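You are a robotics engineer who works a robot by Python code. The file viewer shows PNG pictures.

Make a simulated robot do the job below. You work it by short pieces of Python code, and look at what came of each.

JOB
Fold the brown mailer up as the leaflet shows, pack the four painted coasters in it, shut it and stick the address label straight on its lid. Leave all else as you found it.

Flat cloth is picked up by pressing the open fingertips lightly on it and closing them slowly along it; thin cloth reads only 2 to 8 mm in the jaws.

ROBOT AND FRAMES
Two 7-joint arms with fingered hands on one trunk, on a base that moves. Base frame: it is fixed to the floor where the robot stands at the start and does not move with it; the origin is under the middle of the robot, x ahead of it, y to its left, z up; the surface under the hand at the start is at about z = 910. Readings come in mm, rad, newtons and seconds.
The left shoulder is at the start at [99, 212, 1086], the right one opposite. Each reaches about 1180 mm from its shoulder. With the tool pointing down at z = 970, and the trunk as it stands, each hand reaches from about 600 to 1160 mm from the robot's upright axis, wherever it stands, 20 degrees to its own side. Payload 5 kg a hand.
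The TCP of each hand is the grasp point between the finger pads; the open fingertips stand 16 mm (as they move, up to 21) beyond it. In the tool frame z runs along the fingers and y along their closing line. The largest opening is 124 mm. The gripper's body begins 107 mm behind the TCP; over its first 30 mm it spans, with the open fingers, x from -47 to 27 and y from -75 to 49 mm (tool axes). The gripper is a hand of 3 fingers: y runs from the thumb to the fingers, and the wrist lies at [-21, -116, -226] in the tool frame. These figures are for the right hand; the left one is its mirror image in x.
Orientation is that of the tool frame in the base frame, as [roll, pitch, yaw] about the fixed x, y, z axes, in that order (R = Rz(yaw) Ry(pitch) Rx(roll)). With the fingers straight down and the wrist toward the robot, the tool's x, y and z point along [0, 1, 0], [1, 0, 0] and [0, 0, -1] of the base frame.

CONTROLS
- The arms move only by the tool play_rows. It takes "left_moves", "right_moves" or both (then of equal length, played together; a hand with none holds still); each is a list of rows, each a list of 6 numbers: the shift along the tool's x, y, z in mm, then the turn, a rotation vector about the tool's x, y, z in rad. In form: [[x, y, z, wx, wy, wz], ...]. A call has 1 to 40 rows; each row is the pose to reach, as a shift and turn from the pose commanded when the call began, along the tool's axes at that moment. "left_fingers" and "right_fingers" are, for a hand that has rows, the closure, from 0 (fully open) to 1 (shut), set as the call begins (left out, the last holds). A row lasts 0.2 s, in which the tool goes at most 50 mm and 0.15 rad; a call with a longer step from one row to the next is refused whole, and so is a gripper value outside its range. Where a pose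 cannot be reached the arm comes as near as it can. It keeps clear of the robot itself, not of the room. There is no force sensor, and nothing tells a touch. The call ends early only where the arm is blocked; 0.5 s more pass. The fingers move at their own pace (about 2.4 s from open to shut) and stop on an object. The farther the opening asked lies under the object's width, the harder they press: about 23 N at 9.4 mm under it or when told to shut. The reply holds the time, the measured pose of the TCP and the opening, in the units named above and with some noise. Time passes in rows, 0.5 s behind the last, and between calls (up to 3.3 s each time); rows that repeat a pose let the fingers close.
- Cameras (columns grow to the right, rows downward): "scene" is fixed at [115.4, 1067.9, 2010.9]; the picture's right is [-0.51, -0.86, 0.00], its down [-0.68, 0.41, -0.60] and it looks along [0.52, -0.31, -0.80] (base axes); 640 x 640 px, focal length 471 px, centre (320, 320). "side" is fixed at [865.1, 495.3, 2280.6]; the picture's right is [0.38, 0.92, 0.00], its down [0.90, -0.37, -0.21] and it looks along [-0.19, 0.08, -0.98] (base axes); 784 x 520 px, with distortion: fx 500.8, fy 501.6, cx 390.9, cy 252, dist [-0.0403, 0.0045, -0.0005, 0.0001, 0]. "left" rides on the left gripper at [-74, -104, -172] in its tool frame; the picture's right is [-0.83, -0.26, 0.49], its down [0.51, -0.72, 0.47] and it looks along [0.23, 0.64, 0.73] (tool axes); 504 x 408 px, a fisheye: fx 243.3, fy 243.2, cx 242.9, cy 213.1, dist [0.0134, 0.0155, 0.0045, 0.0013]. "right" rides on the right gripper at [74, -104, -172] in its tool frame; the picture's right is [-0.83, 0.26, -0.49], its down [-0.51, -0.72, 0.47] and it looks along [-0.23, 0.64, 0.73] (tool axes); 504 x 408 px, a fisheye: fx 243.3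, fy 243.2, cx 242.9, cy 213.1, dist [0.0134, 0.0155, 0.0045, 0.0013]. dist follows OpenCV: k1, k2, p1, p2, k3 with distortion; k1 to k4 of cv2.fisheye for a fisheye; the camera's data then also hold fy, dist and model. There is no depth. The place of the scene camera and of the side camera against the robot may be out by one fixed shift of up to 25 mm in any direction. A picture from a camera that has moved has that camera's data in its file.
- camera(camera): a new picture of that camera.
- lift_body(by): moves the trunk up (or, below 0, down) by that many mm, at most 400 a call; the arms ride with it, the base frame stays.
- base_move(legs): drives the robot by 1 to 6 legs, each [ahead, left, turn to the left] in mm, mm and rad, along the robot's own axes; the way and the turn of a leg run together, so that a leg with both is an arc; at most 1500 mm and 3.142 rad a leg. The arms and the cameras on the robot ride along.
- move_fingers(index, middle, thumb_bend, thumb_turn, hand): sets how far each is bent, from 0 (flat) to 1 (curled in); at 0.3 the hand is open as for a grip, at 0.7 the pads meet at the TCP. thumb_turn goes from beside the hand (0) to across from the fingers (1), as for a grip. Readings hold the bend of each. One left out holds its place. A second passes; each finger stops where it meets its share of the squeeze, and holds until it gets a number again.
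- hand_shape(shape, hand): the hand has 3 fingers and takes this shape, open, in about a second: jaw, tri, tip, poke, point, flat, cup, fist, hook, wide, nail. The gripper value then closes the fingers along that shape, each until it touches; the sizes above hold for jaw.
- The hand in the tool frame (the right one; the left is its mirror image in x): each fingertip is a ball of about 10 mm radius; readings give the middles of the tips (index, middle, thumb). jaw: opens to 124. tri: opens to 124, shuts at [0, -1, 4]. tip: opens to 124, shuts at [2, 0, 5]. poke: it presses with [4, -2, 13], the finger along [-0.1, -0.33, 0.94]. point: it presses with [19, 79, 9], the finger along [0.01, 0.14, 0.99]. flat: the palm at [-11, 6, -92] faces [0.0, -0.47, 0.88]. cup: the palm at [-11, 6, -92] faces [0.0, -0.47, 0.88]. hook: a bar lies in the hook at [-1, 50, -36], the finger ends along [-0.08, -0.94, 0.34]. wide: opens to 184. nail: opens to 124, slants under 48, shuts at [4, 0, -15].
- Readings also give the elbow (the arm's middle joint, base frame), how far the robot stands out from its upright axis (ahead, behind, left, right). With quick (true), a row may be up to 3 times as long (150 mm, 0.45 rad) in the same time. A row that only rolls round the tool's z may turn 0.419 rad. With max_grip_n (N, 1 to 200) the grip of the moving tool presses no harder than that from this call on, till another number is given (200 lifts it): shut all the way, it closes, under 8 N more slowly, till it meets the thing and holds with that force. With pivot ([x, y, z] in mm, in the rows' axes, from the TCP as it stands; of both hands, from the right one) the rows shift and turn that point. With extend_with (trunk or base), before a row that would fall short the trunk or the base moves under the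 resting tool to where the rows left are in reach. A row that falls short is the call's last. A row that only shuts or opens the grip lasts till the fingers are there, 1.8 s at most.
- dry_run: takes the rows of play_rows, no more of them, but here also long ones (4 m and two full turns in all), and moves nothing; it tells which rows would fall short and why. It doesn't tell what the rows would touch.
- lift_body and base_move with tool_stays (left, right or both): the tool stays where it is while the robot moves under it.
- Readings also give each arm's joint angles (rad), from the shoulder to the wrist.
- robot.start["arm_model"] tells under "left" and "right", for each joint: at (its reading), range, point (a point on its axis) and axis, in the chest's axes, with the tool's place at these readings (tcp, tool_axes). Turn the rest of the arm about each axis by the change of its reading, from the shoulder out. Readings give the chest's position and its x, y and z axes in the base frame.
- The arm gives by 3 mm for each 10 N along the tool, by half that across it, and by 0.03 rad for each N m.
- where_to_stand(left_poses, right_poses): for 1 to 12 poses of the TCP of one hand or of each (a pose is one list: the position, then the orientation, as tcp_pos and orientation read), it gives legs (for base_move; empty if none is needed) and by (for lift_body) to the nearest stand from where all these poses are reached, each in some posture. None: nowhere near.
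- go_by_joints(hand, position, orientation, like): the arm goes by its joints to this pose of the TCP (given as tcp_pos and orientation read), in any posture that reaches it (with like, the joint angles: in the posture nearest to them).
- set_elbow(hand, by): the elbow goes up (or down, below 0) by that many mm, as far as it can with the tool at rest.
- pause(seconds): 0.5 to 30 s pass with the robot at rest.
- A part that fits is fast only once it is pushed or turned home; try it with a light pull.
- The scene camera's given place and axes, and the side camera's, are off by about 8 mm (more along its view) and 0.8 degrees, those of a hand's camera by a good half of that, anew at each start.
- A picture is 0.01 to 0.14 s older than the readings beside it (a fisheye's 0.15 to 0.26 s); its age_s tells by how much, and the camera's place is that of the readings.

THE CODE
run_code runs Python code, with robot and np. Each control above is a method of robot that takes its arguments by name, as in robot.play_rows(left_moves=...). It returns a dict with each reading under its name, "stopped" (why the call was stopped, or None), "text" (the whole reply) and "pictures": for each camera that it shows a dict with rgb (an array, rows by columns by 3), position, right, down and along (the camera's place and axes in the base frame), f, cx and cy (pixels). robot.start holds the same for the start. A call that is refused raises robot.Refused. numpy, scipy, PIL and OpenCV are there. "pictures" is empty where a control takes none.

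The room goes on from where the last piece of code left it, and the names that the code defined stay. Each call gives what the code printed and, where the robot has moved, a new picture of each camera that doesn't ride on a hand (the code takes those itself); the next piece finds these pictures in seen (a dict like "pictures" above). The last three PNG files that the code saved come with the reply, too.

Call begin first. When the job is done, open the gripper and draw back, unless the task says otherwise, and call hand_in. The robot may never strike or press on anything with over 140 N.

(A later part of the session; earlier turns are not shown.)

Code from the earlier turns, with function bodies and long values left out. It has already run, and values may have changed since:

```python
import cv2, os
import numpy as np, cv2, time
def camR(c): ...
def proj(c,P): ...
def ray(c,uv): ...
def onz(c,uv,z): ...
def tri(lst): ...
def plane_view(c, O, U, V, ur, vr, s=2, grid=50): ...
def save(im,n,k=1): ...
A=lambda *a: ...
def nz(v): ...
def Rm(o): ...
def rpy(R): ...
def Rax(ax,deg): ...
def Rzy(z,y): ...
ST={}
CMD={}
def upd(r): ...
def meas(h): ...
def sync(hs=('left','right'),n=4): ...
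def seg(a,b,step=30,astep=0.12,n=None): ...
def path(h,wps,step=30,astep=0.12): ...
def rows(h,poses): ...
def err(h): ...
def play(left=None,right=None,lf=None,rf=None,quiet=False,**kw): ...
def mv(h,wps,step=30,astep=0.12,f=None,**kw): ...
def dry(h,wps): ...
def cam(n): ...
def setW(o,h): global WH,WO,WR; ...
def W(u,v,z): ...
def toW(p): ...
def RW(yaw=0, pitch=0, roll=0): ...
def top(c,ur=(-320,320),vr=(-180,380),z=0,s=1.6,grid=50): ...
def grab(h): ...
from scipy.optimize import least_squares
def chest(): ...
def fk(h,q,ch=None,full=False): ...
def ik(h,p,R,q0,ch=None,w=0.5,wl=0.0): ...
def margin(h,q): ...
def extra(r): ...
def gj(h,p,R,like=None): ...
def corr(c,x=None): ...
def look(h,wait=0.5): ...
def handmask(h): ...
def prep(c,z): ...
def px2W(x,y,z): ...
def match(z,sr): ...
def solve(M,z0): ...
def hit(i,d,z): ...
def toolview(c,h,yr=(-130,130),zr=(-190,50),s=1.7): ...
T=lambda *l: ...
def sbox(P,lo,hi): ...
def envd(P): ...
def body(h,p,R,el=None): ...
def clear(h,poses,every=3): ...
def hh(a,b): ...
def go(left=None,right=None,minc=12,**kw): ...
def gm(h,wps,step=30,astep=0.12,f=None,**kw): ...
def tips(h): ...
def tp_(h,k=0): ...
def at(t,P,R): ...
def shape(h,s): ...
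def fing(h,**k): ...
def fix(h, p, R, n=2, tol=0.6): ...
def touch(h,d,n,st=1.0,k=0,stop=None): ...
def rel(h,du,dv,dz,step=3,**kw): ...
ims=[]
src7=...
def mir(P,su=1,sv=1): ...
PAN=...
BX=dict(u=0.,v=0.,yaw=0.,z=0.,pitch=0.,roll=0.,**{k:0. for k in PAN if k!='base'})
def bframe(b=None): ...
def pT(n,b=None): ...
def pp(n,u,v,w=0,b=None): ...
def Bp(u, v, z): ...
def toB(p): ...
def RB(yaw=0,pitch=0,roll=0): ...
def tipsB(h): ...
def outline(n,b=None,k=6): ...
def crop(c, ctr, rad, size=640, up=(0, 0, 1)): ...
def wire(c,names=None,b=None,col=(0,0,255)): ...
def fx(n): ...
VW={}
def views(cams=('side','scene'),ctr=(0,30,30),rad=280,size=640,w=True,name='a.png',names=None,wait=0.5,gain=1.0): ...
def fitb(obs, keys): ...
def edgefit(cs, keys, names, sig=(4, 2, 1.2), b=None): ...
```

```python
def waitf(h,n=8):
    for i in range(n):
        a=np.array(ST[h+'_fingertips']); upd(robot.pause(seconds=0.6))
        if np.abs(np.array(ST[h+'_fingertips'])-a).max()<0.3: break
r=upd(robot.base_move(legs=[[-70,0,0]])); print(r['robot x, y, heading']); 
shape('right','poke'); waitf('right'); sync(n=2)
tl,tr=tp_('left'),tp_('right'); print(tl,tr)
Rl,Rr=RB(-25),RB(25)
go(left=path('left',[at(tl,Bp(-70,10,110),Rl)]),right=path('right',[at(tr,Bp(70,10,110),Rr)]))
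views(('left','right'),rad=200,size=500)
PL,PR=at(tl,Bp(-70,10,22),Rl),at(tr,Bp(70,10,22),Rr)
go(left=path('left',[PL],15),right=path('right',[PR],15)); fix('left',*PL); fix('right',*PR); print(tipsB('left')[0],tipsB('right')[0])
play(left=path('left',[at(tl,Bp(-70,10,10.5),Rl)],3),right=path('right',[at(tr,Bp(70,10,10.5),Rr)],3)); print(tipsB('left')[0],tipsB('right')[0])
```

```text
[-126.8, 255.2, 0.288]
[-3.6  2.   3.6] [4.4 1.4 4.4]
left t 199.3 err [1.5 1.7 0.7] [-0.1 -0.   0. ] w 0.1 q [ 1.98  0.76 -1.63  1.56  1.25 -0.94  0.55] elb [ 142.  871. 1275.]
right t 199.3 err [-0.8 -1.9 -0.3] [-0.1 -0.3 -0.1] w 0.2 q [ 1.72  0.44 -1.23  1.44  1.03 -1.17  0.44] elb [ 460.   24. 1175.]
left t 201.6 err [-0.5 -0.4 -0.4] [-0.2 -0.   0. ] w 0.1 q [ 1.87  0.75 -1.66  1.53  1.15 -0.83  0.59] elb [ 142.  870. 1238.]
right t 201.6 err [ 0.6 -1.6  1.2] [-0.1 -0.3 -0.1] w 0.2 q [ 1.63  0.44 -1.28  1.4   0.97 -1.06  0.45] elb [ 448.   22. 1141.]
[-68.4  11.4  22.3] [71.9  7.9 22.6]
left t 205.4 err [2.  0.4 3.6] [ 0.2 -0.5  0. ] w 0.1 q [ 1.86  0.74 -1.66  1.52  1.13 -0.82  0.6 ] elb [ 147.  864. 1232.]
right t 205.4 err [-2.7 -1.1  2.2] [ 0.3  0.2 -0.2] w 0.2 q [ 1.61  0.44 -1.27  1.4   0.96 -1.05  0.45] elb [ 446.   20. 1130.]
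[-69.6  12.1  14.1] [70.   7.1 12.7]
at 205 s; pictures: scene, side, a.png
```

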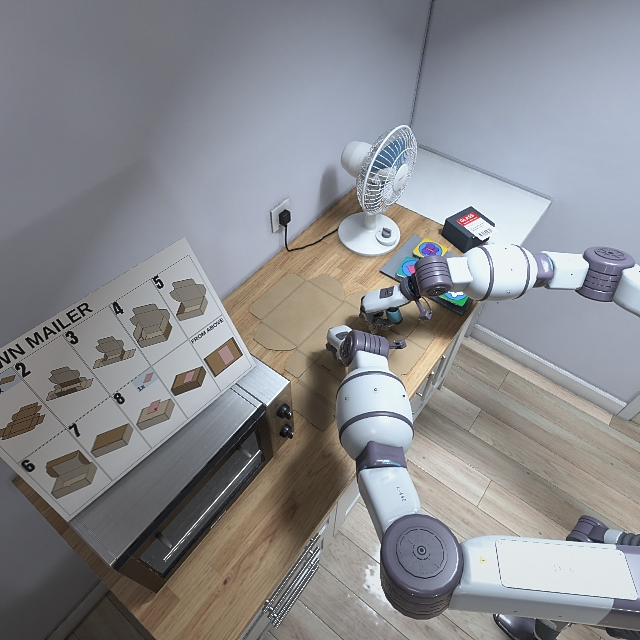

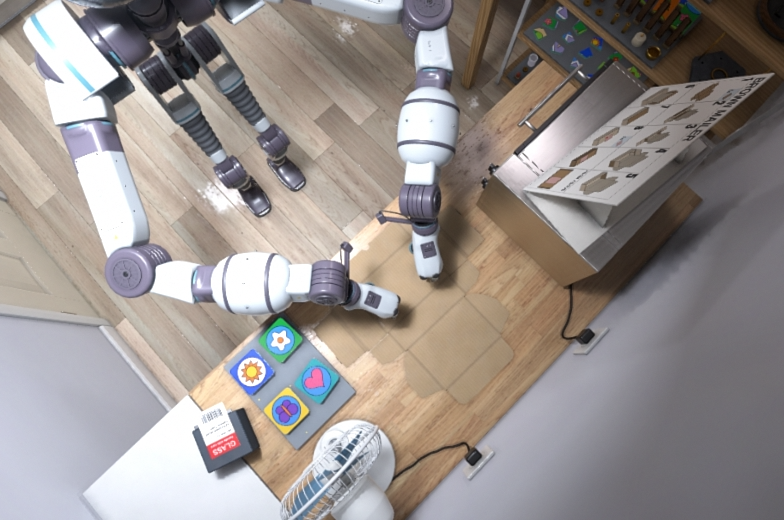

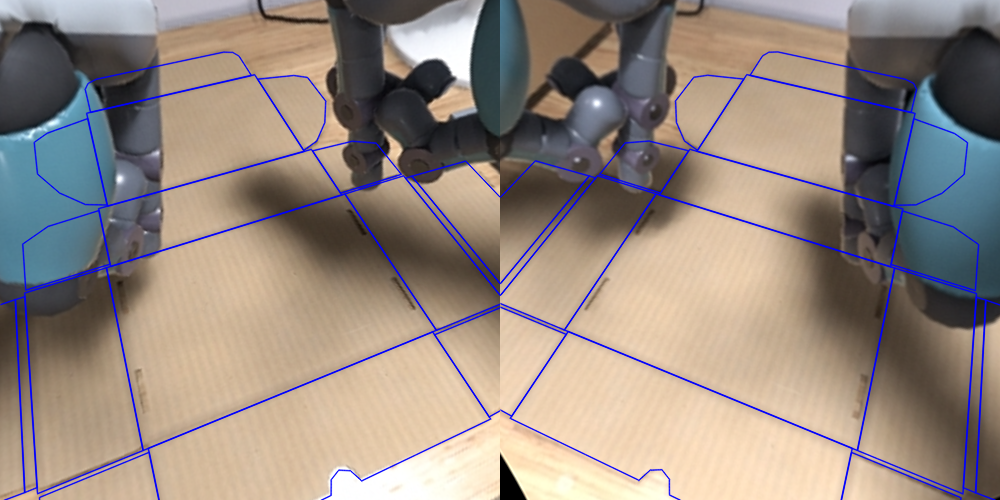

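```python
def slide(hs,u,v,yaw,step=8,dz=0,**kw):
    R0,t0=bframe(); n=max(2,int(np.ceil((np.hypot(u-BX['u'],v-BX['v'])+abs(yaw-BX['yaw'])*2)/step))); P={h:[] for h in hs}
    for t in np.arange(1,n+1)/n:
        b=dict(BX,u=BX['u']+(u-BX['u'])*t,v=BX['v']+(v-BX['v'])*t,yaw=BX['yaw']+(yaw-BX['yaw'])*t); R1,t1=bframe(b); D=R1@R0.T
        for h in hs: P[h].append((t1+D@(CMD[h][0]-t0)+A(0,0,dz),D@CMD[h][1]))
    go(**P,**kw); BX.update(u=u,v=v,yaw=yaw)
slide(('left','right'),0,-60,5.0,dz=-1); print(tipsB('left')[0],tipsB('right')[0])
views(('left','right'),rad=200,size=500)
```

```text
left t 207.7 err [2.2 0.8 4.4] [-0.  -0.5  0.2] w 0.1 q [ 1.85  0.85 -1.66  1.75  1.01 -0.87  0.76] elb [ 107.  891. 1231.]
right t 207.7 err [-1.4 -0.5  2.2] [0.3 0.1 0.2] w 0.2 q [ 1.58  0.53 -1.28  1.63  0.9  -1.1   0.57] elb [ 436.  -22. 1122.]
[-70.   12.4  13.9] [70.   7.3 13.7]
at 208 s; pictures: scene, side, a.png
```

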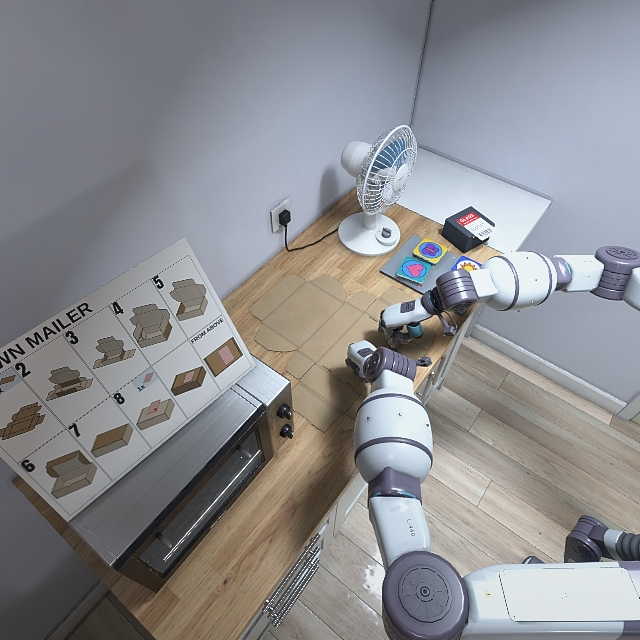

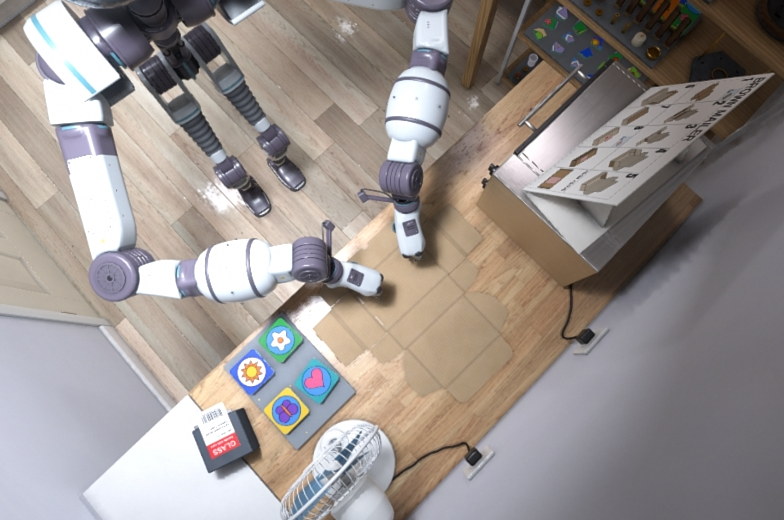

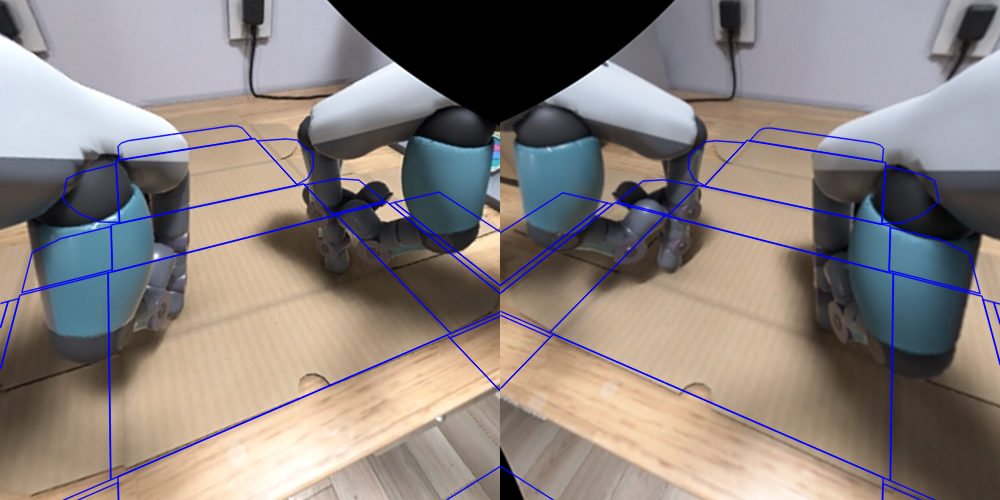

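```python
BX.update(u=-0.7,v=10,yaw=4.4)
def rel2(d,step=10,hs=('left','right'),**kw):
    return play(**{h:path(h,[(CMD[h][0]+WR@A(*d),None)],step) for h in hs},**kw)
rel2((0,0,60),quiet=True)
sync(n=1)
go(left=path('left',[(Bp(-120,-60,90),RB(-20,5))]),right=path('right',[(Bp(120,-60,90),RB(20,5))]),quiet=True)
shape('left','point'); shape('right','point'); waitf('left'); waitf('right')
tl,tr=tp_('left'),tp_('right'); print(ST['left_fingertips'],ST['right_fingertips'])
views(('side',),w=False); BX.update(edgefit([VW['side']],['u','v','yaw'],['lid','tuck','dL','dR','B','iL','eBL']))
Rl,Rr=RB(-20,5),RB(20,5)
PL,PR=at(tl,Bp(-55,30,22),Rl),at(tr,Bp(55,30,22),Rr)
go(left=path('left',[PL],15),right=path('right',[PR],15),quiet=True); fix('left',*PL); fix('right',*PR); print(tipsB('left')[0],tipsB('right')[0])
play(left=path('left',[at(tl,Bp(-55,30,7),Rl)],3),right=path('right',[at(tr,Bp(55,30,7),Rr)],3)); print(tipsB('left'),tipsB('right'),tp_('left'),tp_('right'))
slide(('left','right'),0,-30,4.8); print(tipsB('left')[0],tipsB('right')[0])
views(('left','right'),rad=200,size=500)
```

```text
[[-18.7, 77.4, -0.2], [13.6, -8.7, -69.8], [-22.4, 36.6, -33.2]] [[18.9, 76.6, 0.2], [-14.0, -8.6, -69.6], [22.5, 37.5, -31.9]]
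{'u': -3.0, 'v': 2.1, 'yaw': 3.8} 0.137
[-54.9  29.4  21.8] [55.7 30.1 20.1]
left t 223.0 err [-0.  -0.2  2.5] [-0.4 -0.3 -0. ] w 118.8 q [ 1.81  0.89 -1.67  1.75  0.87 -0.8   0.88] elb [  91.  899. 1219.]
right t 223.0 err [-0.6 -0.8  1.5] [ 0.5 -0.7 -0.4] w 0.2 q [ 1.53  0.57 -1.28  1.66  0.73 -1.04  0.72] elb [ 425.  -44. 1106.]
[[ -55.5   30.1    9.8]
 [-117.1  -45.5   71.2]
 [ -66.5  -12.4   39.2]] [[ 55.   30.9  11.4]
 [117.7 -46.2  70.4]
 [ 66.7 -11.6  37.5]] [-18.   77.4   0.1] [19.2 78.6 -1.4]
left t 224.4 err [-1.9 -0.2  4. ] [-0.3 -0.5 -0.2] w 118.8 q [ 1.78  0.93 -1.65  1.86  0.8  -0.85  0.96] elb [  64.  909. 1216.]
right t 224.4 err [-1.4  0.5  1.3] [ 0.7 -0.6 -0.4] w 119.0 q [ 1.5   0.61 -1.27  1.74  0.72 -1.06  0.75] elb [ 418.  -60. 1101.]
[-55.4  27.4  11.9] [54.  30.2  9.9]
at 225 s; pictures: scene, side, a.png
```

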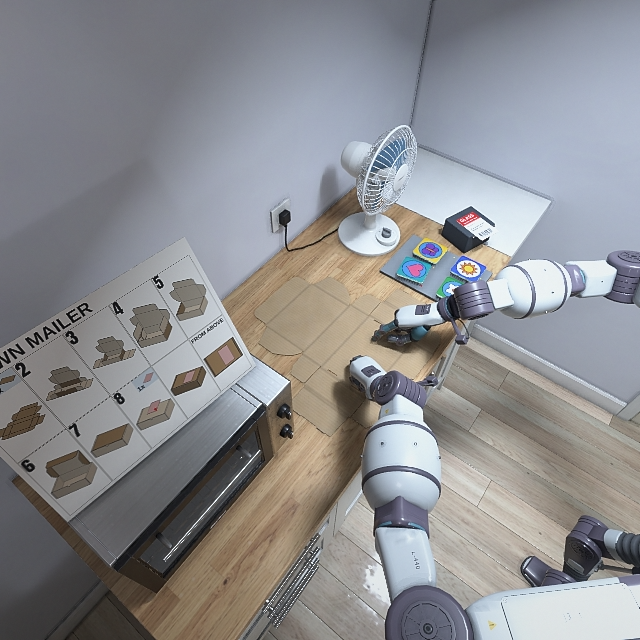

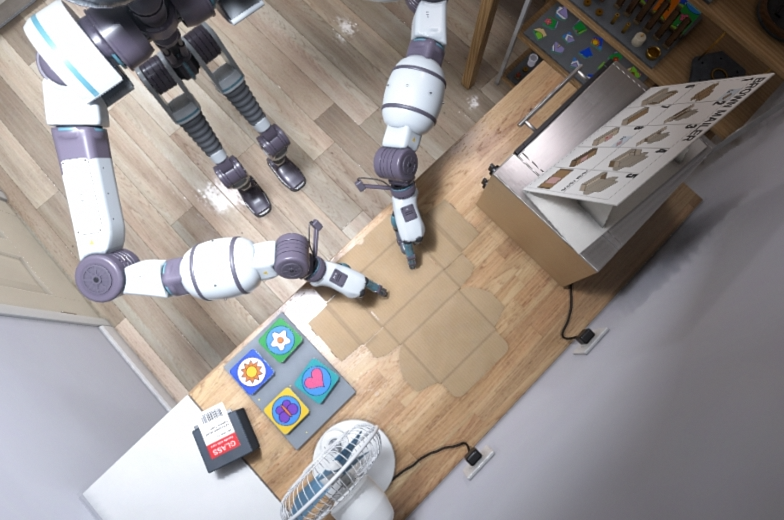

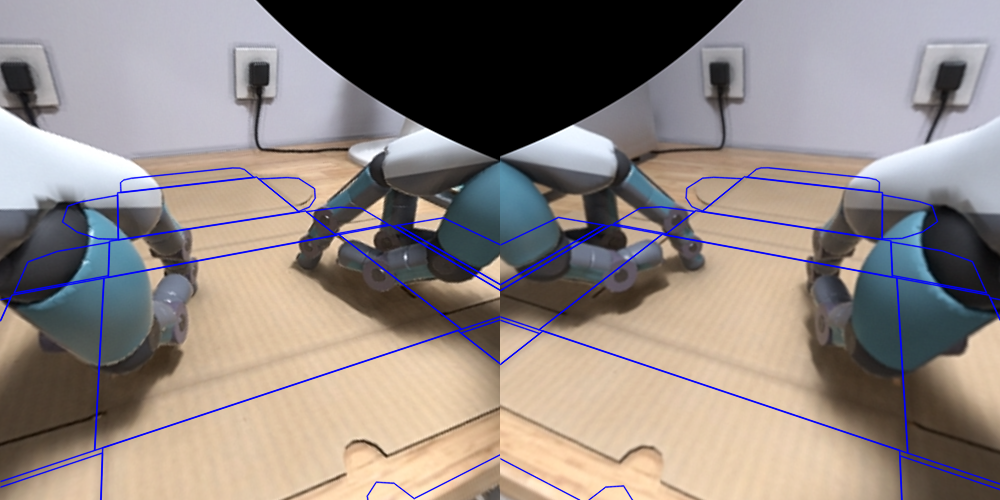

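```python
views(('side',),w=False,wait=0,ctr=(0,100,0),rad=320)
for v0 in (-5,-15):
    b=edgefit([VW['side']],['u','v','yaw'],['lid','tuck','dL','dR','B','iL','eBL','iR'],b=dict(BX,v=v0))
BX.update(b)
views(('side','right'),wait=0,ctr=(0,50,0),rad=300,size=600)
print(tipsB('left')[0],tipsB('right')[0])
```

```text
{'u': 3.2, 'v': -13.2, 'yaw': 4.5} 0.194
{'u': 3.2, 'v': -13.2, 'yaw': 4.5} 0.194
[-59.6  11.7  10.2] [49.3 13.8 10.1]
at 225 s; pictures: a.png
```

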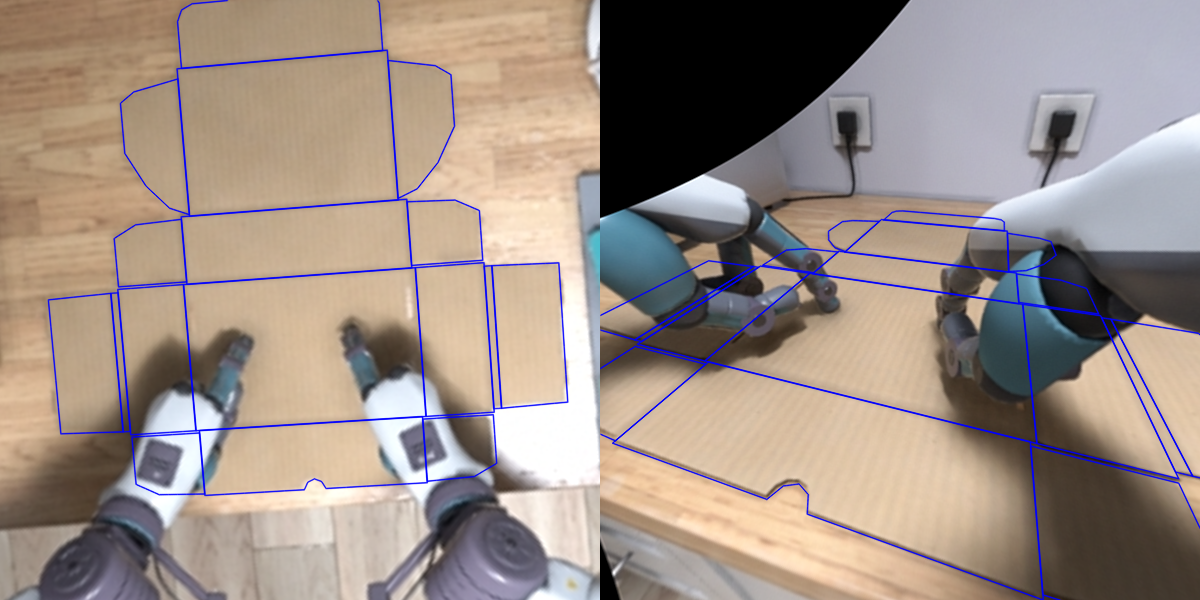

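```python
rel2((0,0,-3),step=1.5,quiet=True)
a=(tipsB('left')[0],tipsB('right')[0])
slide(('left','right'),3,-68,5.0,step=5); print(a,tipsB('left')[0],tipsB('right')[0],tp_('left'),tp_('right'))
views(('side',),w=False,ctr=(0,100,0),rad=320)
NM=['lid','tuck','dL','dR','B','iL','eBL','iR']
for dv in (0,12,24): b=edgefit([VW['side']],['u','v','yaw'],NM,b=dict(BX,v=BX['v']+dv))
os.remove('a.png')
```

```text
left t 228.6 err [-0.2  0.5  5.9] [-0.4 -1.  -0.2] w 118.9 q [ 1.76  1.   -1.65  2.    0.71 -0.9   1.05] elb [  35.  921. 1211.]
right t 228.6 err [ 2.2 -0.8  3.6] [ 0.9 -1.  -0.6] w 118.8 q [ 1.48  0.66 -1.27  1.89  0.66 -1.11  0.82] elb [ 406.  -88. 1096.]
(array([-58.3,  10.4,  10.2]), array([49.3, 13.9,  9.7])) [-59.6  12.6  10.9] [52.  15.2 10.1] [-19.3  77.1   0.3] [19.6 76.3 -0.6]
{'u': 4.3, 'v': -35.0, 'yaw': 4.1} 0.179
{'u': 4.3, 'v': -35.0, 'yaw': 4.1} 0.179
{'u': 4.3, 'v': -35.0, 'yaw': 4.1} 0.179
at 229 s; pictures: scene, side
```

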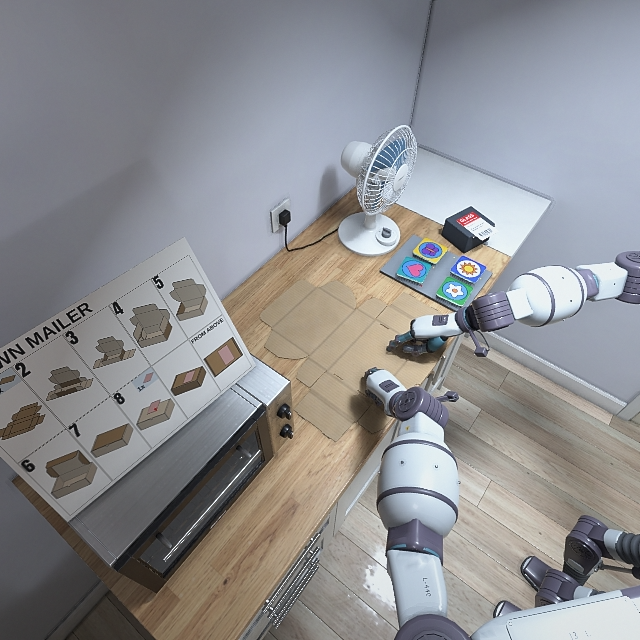

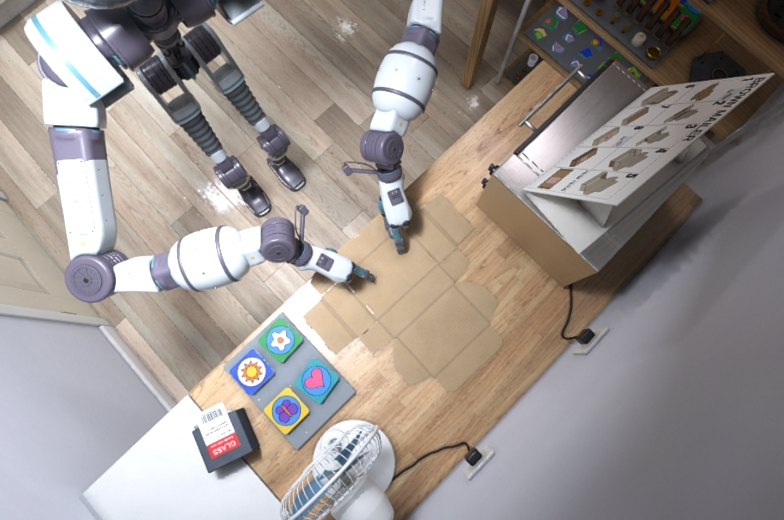

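```python
BX.update(b)
rel2((0,0,70),quiet=True); sync(n=1)
go(left=path('left',[(Bp(-130,-70,110),RB(-15,-10))]),right=path('right',[(Bp(130,-70,110),RB(15,-10))]),quiet=True)
shape('left','flat'); shape('right','flat'); waitf('left'); waitf('right')
tl,tr=tp_('left',1),tp_('right',1); print(ST['left_fingertips'],ST['right_fingertips'])
Rl,Rr=RB(-10,-10),RB(10,-10)
PL,PR=at(tl,Bp(-75,60,24),Rl),at(tr,Bp(75,60,24),Rr)
go(left=path('left',[PL],15),right=path('right',[PR],15),quiet=True); fix('left',*PL); fix('right',*PR)
play(left=path('left',[at(tl,Bp(-75,60,4),Rl)],3),right=path('right',[at(tr,Bp(75,60,4),Rr)],3)); print(tipsB('left'),tipsB('right'),tp_('left',1),tp_('right',1))
slide(('left','right'),4,-85,4.8,step=5); print(tipsB('left')[1],tipsB('right')[1])
views(('side',),w=False,ctr=(0,100,0),rad=320)
for dv in (0,12,24,36): b=edgefit([VW['side']],['u','v','yaw'],NM,b=dict(BX,v=BX['v']+dv))
os.remove('a.png')
```

```text
[[-16.1, 118.3, -28.9], [15.6, 131.6, -23.0], [-52.5, 68.5, -57.5]] [[15.2, 119.1, -30.1], [-15.4, 130.8, -23.7], [52.6, 69.0, -58.4]]
Traceback (most recent call last):
  File "code28", line 9, in <module>
    go(left=path('left',[PL],15),right=path('right',[PR],15),quiet=True); fix('left',*PL); fix('right',*PR)
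    ~~^^^^^^^^^^^^^^^^^^^^^^^^^^^^^^^^^^^^^^^^^^^^^^^^^^^^^^^^^^^^^^^^^^
RuntimeError: hands (-3, 'cam', 'cam')
at 236 s; pictures: scene, side
```

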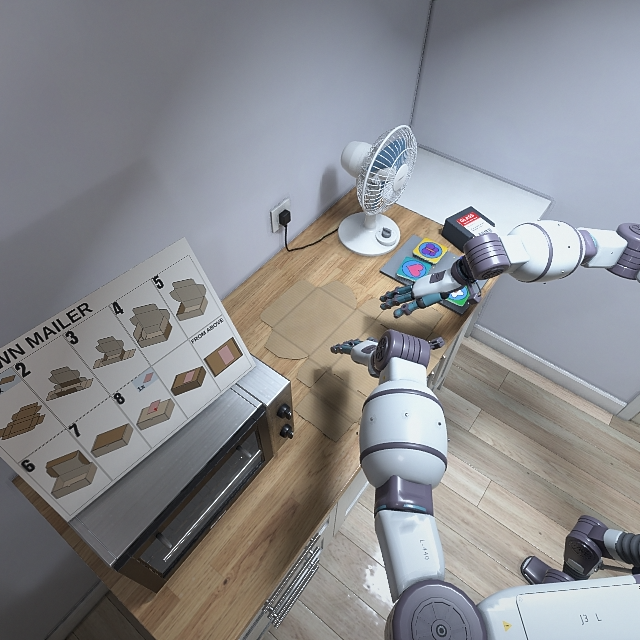

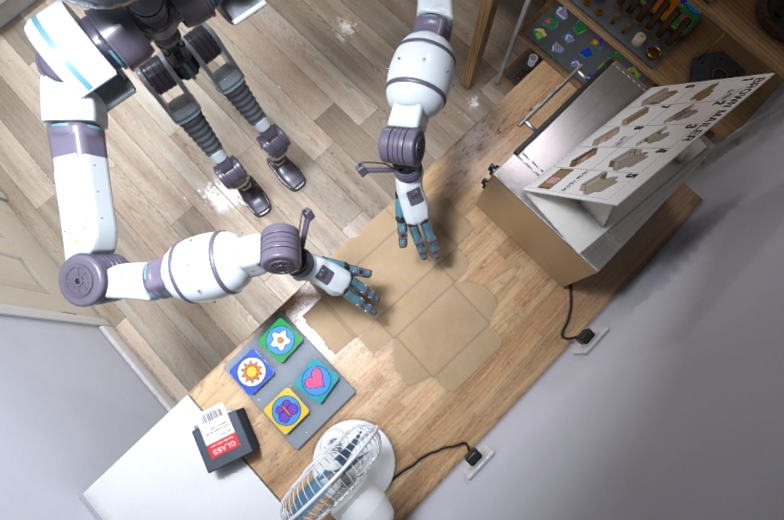

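```python
Rl,Rr=RB(-18,-10),RB(18,-10)
PL,PR=at(tl,Bp(-75,60,24),Rl),at(tr,Bp(75,60,24),Rr)
go(left=path('left',[PL],15),right=path('right',[PR],15),quiet=True); fix('left',*PL); fix('right',*PR)
play(left=path('left',[at(tl,Bp(-75,60,4),Rl)],3),right=path('right',[at(tr,Bp(75,60,4),Rr)],3)); print(tipsB('left'),tipsB('right'),tp_('left',1),tp_('right',1))
slide(('left','right'),4,-85,4.8,step=5); print(tipsB('left')[1],tipsB('right')[1])
views(('side',),w=False,ctr=(0,100,0),rad=320)
for dv in (0,12,24,36): b=edgefit([VW['side']],['u','v','yaw'],NM,b=dict(BX,v=BX['v']+dv))
os.remove('a.png')
```

```text
left t 243.6 err [-1.4  2.3  3.2] [ 0.4 -0.9 -0. ] w 119.2 q [ 1.85  0.89 -1.67  1.84  1.08 -1.05  0.84] elb [  92.  900. 1238.]
right t 243.6 err [-1.1  0.8  2.2] [ 0.7 -0.9 -0.1] w 0.0 q [ 1.57  0.58 -1.28  1.73  0.92 -1.3   0.73] elb [ 431.  -46. 1123.]
[[-51.4  38.2  17.9]
 [-76.7  60.3  11.7]
 [-31.7 -14.7  53. ]] [[ 48.3  39.8  17. ]
 [ 73.2  60.6   9.8]
 [ 28.  -14.1  51.8]] [ 15.  132.3 -25.4] [-14.9 132.2 -24.8]
left t 246.3 err [-1.1  1.5  3.9] [ 0.6 -1.   0.3] w 119.2 q [ 1.86  0.95 -1.69  1.98  1.01 -1.1   0.96] elb [  60.  914. 1235.]
right t 246.3 err [ 2.1 -0.7  2.3] [ 1.  -1.3 -0.4] w 0.0 q [ 1.55  0.63 -1.29  1.87  0.89 -1.33  0.81] elb [ 421.  -71. 1120.]
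[-76.3  58.9  11.4] [77.4 61.4  9.5]
{'u': 4.8, 'v': -91.3, 'yaw': 2.8} 0.109
{'u': 4.4, 'v': -55.4, 'yaw': 3.6} 0.169
{'u': 4.3, 'v': -55.5, 'yaw': 3.6} 0.169
{'u': 4.4, 'v': -55.4, 'yaw': 3.6} 0.169
at 247 s; pictures: scene, side
```

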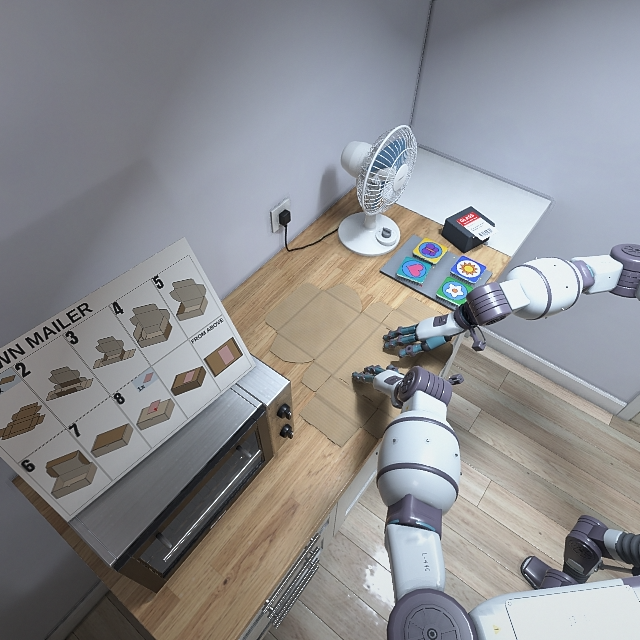

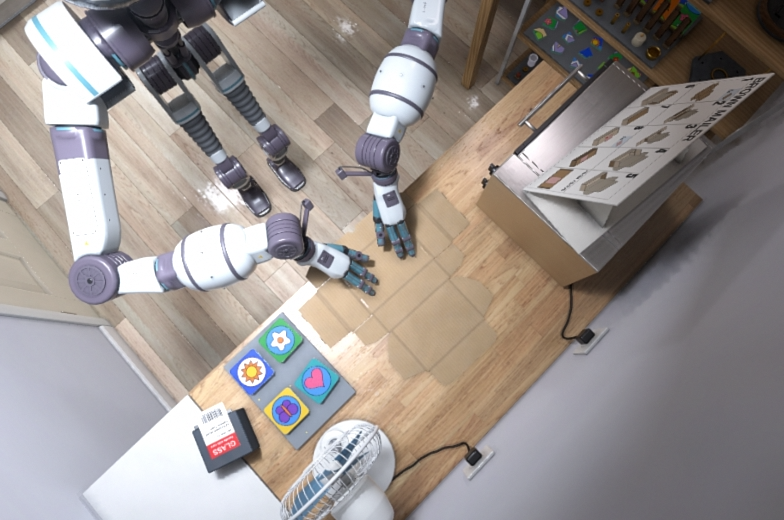

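```python
import io,contextlib
def autofit(cs,keys,names,starts):
    best=None
    for st in starts:
        f=io.StringIO()
        with contextlib.redirect_stdout(f): b=edgefit(cs,keys,names,b=dict(BX,**st))
        sc=float(f.getvalue().split()[-1])
        if best is None or sc>best[0]: best=(sc,b)
    BX.update(best[1]); print({k:round(BX[k],1) for k in keys},best[0])
BX.update(b)
for it in range(5):
    rem=BX['v']+130
    if rem<4: break
    rel2((0,0,22),quiet=True)
    Rl,Rr=RB(-18,-10),RB(18,-10)
    go(left=path('left',[at(tl,Bp(-75,125,24),Rl)],20),right=path('right',[at(tr,Bp(75,125,24),Rr)],20),quiet=True)
    play(left=path('left',[at(tl,Bp(-75,125,4),Rl)],4),right=path('right',[at(tr,Bp(75,125,4),Rr)],4),quiet=True)
    v0=BX['v']; d=min(80,rem/0.42); y0=BX['yaw']
    slide(('left','right'),BX['u'],v0-d,y0+(5.3-y0)*1.5,step=6,quiet=True)
    BX['v']=v0-d*0.4; views(('side',),w=False,ctr=(0,100,0),rad=320)
    autofit([VW['side']],['u','v','yaw'],NM,[dict(v=v0-d*k) for k in (.25,.4,.55,.7,.9)])
views(('side','right'),wait=0,ctr=(0,30,0),rad=300,size=560)
```

```text
{'u': -1.4, 'v': -97.6, 'yaw': 2.1} 0.175
{'u': -6.0, 'v': -144.7, 'yaw': 1.7} 0.19
at 263 s; pictures: scene, side, a.png
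```

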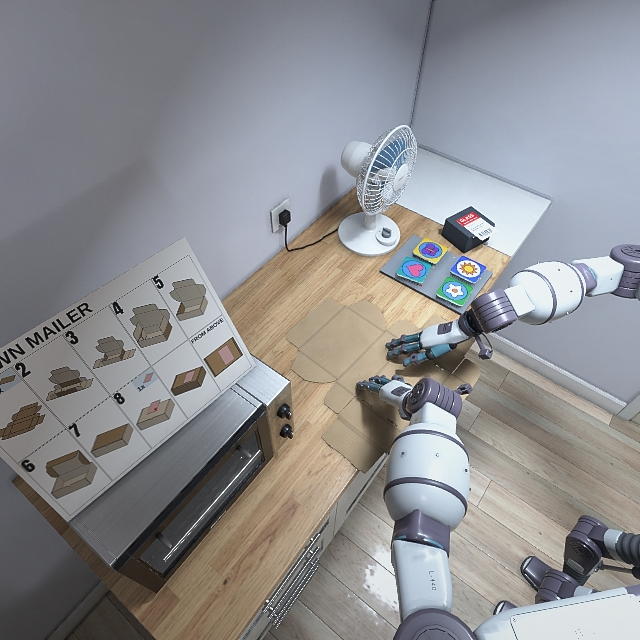

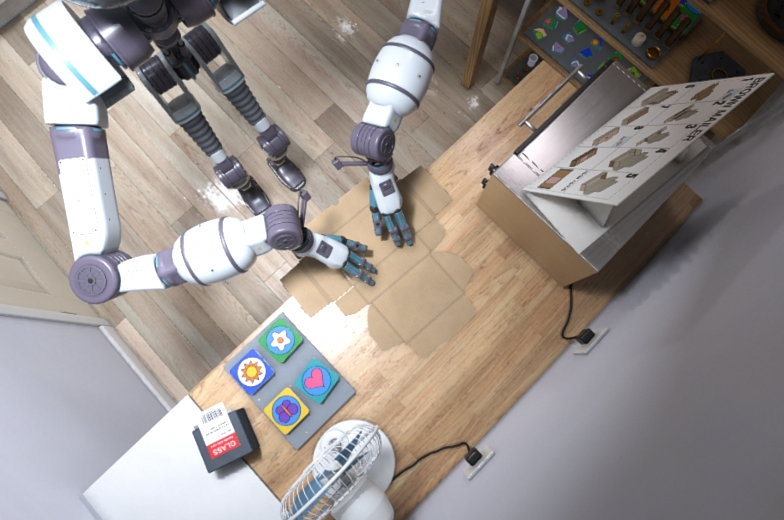

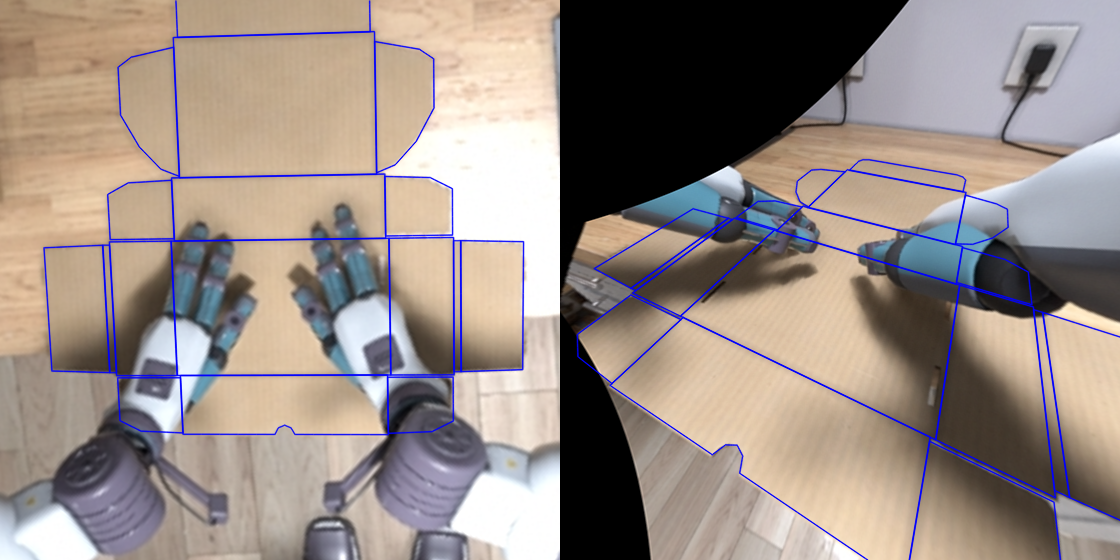

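```python
rel2((0,0,90),step=15,quiet=True)
r=upd(robot.base_move(legs=[[-90,0,0]])); print(r['robot x, y, heading'])
shape('left','jaw'); shape('right','jaw'); waitf('left'); sync(n=2)
fing('right',index=0.3,middle=0.3,thumb_bend=0.7); waitf('right'); print(ST['right_fingertips'])
tr=tp_('right',2); Rr=RB(15,60)
gm('right',[(Bp(160,-200,120),RB(15,20)),at(tr,Bp(45,-190,30),Rr)])
Rl=RB(-80)
PL=(Bp(-5,42,30),Rl); gm('left',[(Bp(-20,30,100),Rl),PL],step=20); fix('left',*PL)
mv('left',[(Bp(-5,42,10.5),Rl)],step=3); print(tipsB('left'))
gm('right',[at(tr,Bp(45,-180,-16),Rr),at(tr,Bp(45,-124,-16),Rr)],step=12); print(tipsB('right'))
views(('left','right'),rad=180,size=500,ctr=(0,-60,0))
```

```text
[-210.7, 231.0, 0.279]
[[9.3, 70.2, 4.0], [-14.5, 71.5, 4.9], [8.0, -9.2, 2.5]]
right t 275.4 err [ 0.6 -1.3  3.5] [-0.   0.1  0.2] w 64.0 q [ 1.03  0.7  -1.4   2.22 -0.96 -1.15  1.57] elb [ 210. -158.  971.]
left t 278.7 err [ 1.2  2.8 -0.7] [0. 0. 0.] w 122.7 q [ 1.76  0.62 -1.44  1.28  1.87 -1.05 -0.86] elb [ 102.  800. 1193.]
left t 281.8 err [ 1.2 -0.1  6. ] [-0.8 -0.8  0.1] w 122.8 q [ 1.73  0.62 -1.44  1.27  1.88 -1.02 -0.88] elb [ 102.  800. 1187.]
[[ 64.   46.9  12.7]
 [ 64.   70.6  13.4]
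 [-76.   29.5  13.2]]
right t 284.0 err [-0.8 -2.   0.4] [-0.   0.   0.1] w 64.0 q [ 1.06  0.65 -1.39  2.02 -0.99 -1.04  1.71] elb [ 221. -140.  965.]
[[  35.4  -86.9   51.5]
 [  57.3  -78.5   53. ]
 [  46.3 -124.9  -15.7]]
at 286 s; pictures: scene, side, a.png
```

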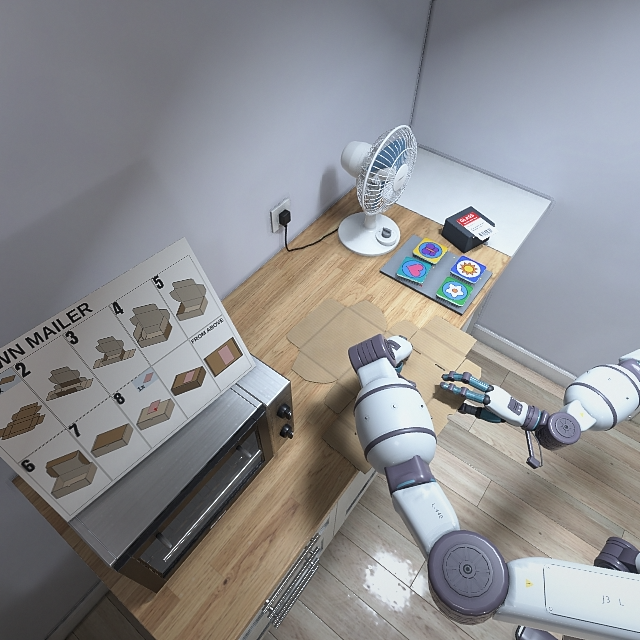

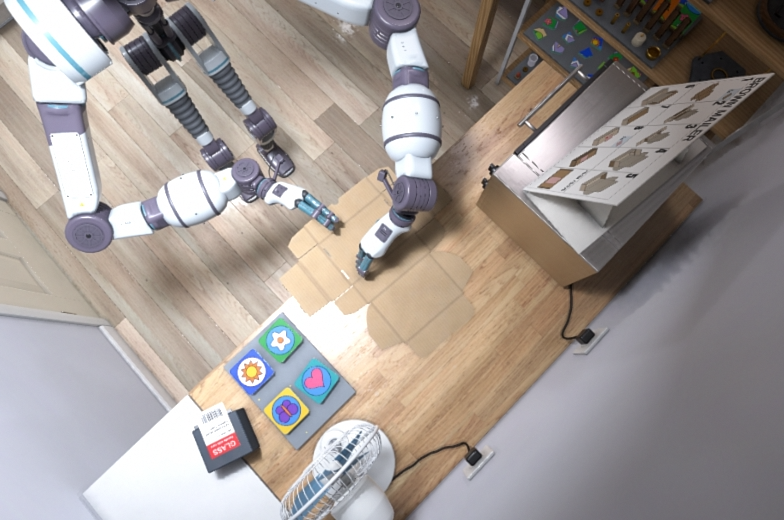

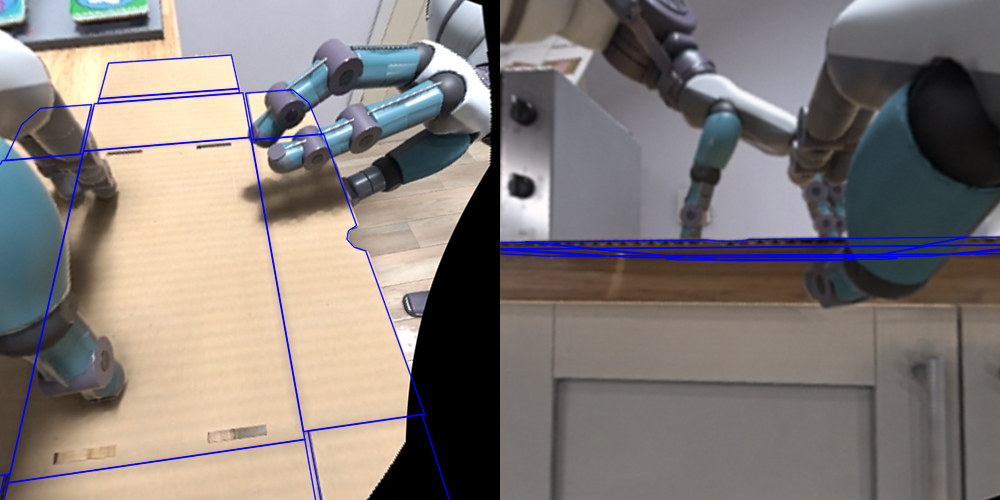

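```python
def arcF(th,u=45,r=50,off=11.5):
    t=np.radians(th); return Bp(u,-74.5-r*np.cos(t)-off*np.sin(t),1.5+r*np.sin(t)-off*np.cos(t))
def sweep(a,b,d=5): return np.linspace(a,b,int(np.ceil(abs(b-a)/d))+1)
go(right=[at(tr,arcF(t),Rr) for t in sweep(0,70)]); print(tipsB('right')[2],toB(arcF(70)),tp_('right',2),tipsB('left'))
BX['F']=70; views(('left','side'),rad=180,size=500,ctr=(0,-60,20),name='a.png')
go(right=[at(tr,arcF(t),Rr) for t in sweep(70,10)])
views(('left','side'),rad=180,size=500,ctr=(0,-60,20),w=False,wait=1.5,name='b.png')
autofit([VW['left'],VW['side']],['F'],['F','eFR'],[dict(F=a) for a in range(10,71,10)])
save(np.concatenate([wire(VW['left']),wire(VW['side'])],1),'b.png')
```

```text
right t 289.4 err [-2.4 -1.6  1.5] [0.1 0.  0.1] w 63.5 q [ 1.13  0.66 -1.35  2.08 -0.85 -1.04  1.61] elb [ 241. -134.  989.]
[  51.  -104.1   47. ] [  45.         -102.40747231   44.55139939] [ 2.7 -8.5  1.8] [[ 68.6  48.5  16. ]
 [ 64.1  71.9  15.8]
 [-80.4  29.6  22.9]]
right t 293.0 err [-0.8 -0.9  1. ] [0.  0.1 0.3] w 59.6 q [ 1.07  0.66 -1.39  2.05 -0.96 -1.05  1.68] elb [ 224. -138.  971.]
{'F': 14.2} 0.425
at 296 s; pictures: scene, side, a.png, b.png
```

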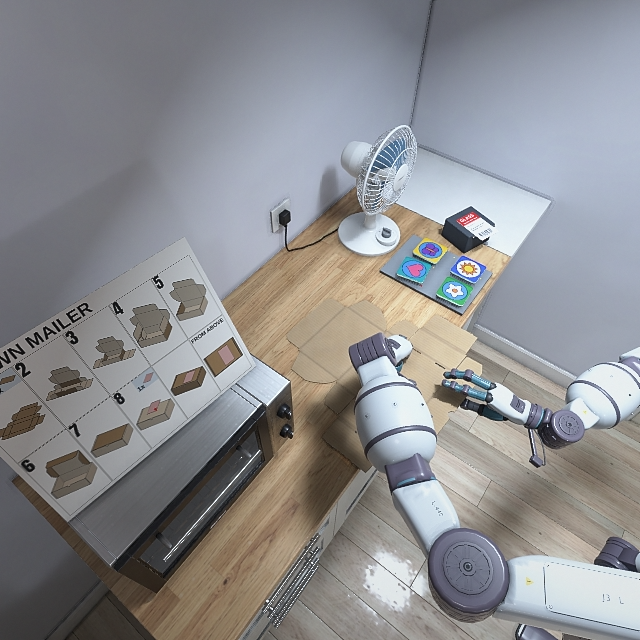

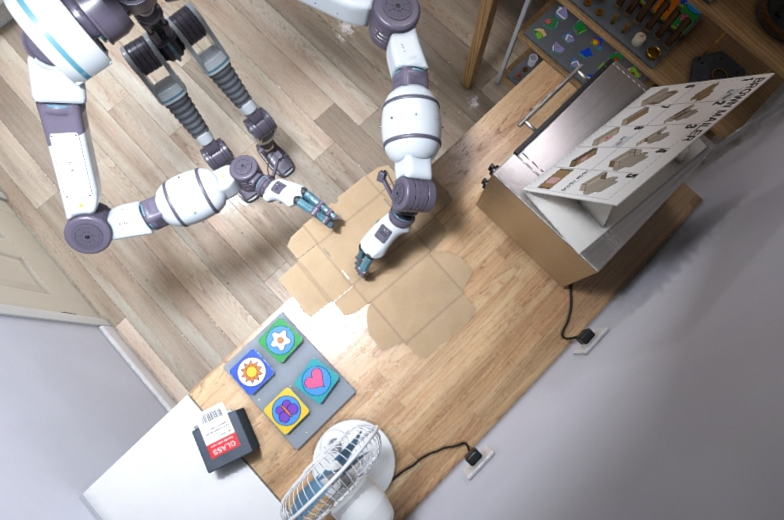

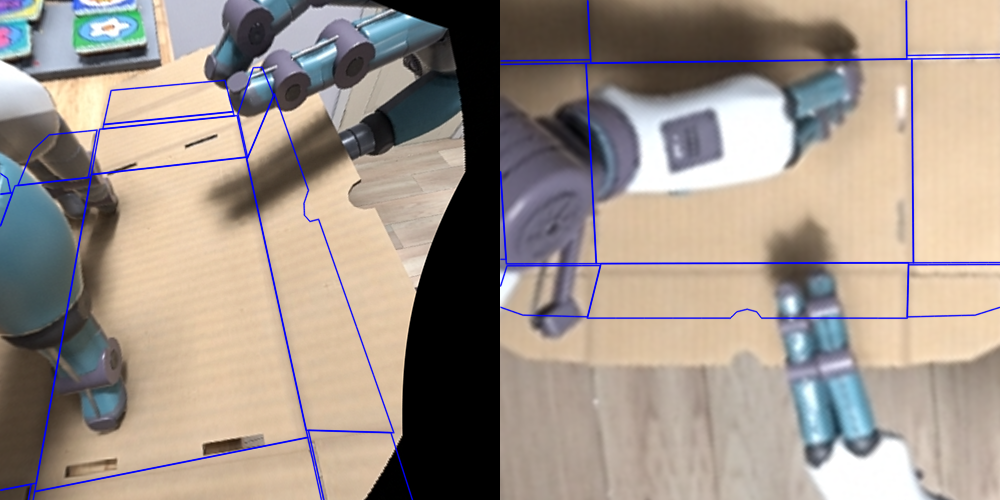

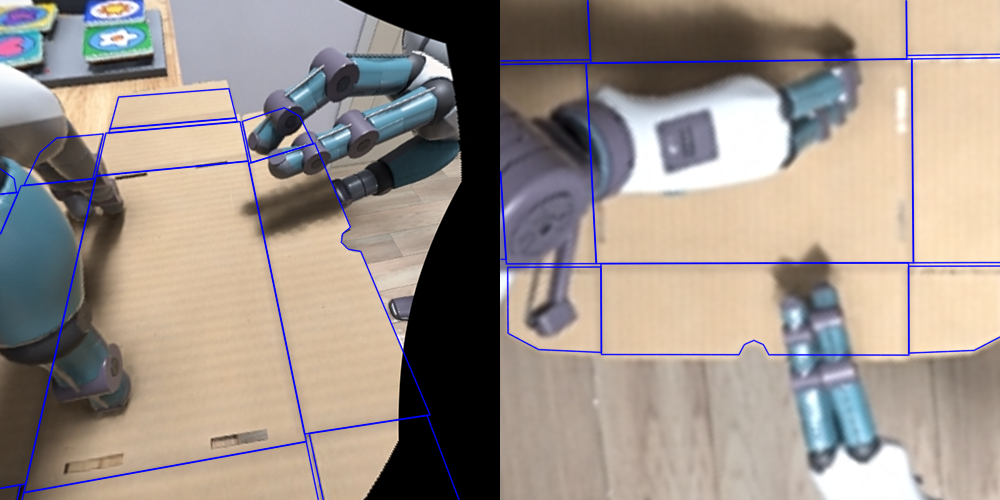

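```python
gm('right',[at(tr,arcF(-8),Rr),at(tr,Bp(35,-180,-16),Rr)],step=12,quiet=True)
fing('right',thumb_bend=0.5); fing('right',index=1.0,middle=1.0); waitf('right'); fing('right',thumb_bend=0.68); waitf('right'); print(ST['right_fingertips'])
mv('left',[(Bp(-5,42,45),Rl)],step=6,quiet=True)
BX['F']=5
views(('left','side'),rad=200,size=500,ctr=(0,-20,0),w=False)
autofit([VW['left'],VW['side']],['u','v','yaw','F'],['base','F','eFR','sR','iR'],[dict(F=a) for a in (0,8)])
Rl=RB(-88)
PL=(Bp(-5,-14,32),Rl); gm('left',[PL],step=15,quiet=True); fix('left',*PL)
mv('left',[(Bp(-5,-14,8),Rl)],step=3); print(tipsB('left'))
tr=tp_('right',2); Rr=RB(15,65)
gm('right',[at(tr,Bp(30,-170,-16),Rr),at(tr,Bp(30,-124,-16),Rr)],step=12,quiet=True)
go(right=[at(tr,arcF(t,30),Rr) for t in sweep(0,60)]); print(tipsB('right')[2],toB(arcF(60,30)),tp_('right',2),tipsB('left'))
BX['F']=60; views(('left','side'),rad=180,size=500,ctr=(0,-60,20),name='a.png')
```

```text
[[8.5, -7.3, -69.8], [-13.8, -8.8, -70.3], [8.1, -12.5, 1.6]]
{'u': -5.0, 'v': -146.5, 'yaw': 1.8, 'F': -1.9} 0.422
left t 319.6 err [ 0.4 -0.4  8.5] [-1.4 -0.9  0.3] w 118.0 q [ 1.71  0.69 -1.45  1.43  1.9  -1.04 -0.93] elb [  74.  821. 1187.]
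[[ 67.2 -18.3  14.5]
 [ 66.6   4.3  14.5]
 [-76.9 -16.8  12. ]]
right t 325.1 err [-1.9 -0.7 -1.9] [-0.6  0.   0.1] w 61.4 q [ 1.1   0.62 -1.37  2.04 -1.   -1.05  1.67] elb [ 233. -123.  978.]
[  28.1 -115.7   23.3] [  30.         -109.45929214   39.05127019] [ 11.3 -26.5   4.4] [[ 66.9 -17.3  14.9]
 [ 66.1   6.   13.7]
 [-71.5 -15.1  13. ]]
at 328 s; pictures: scene, side, a.png
```

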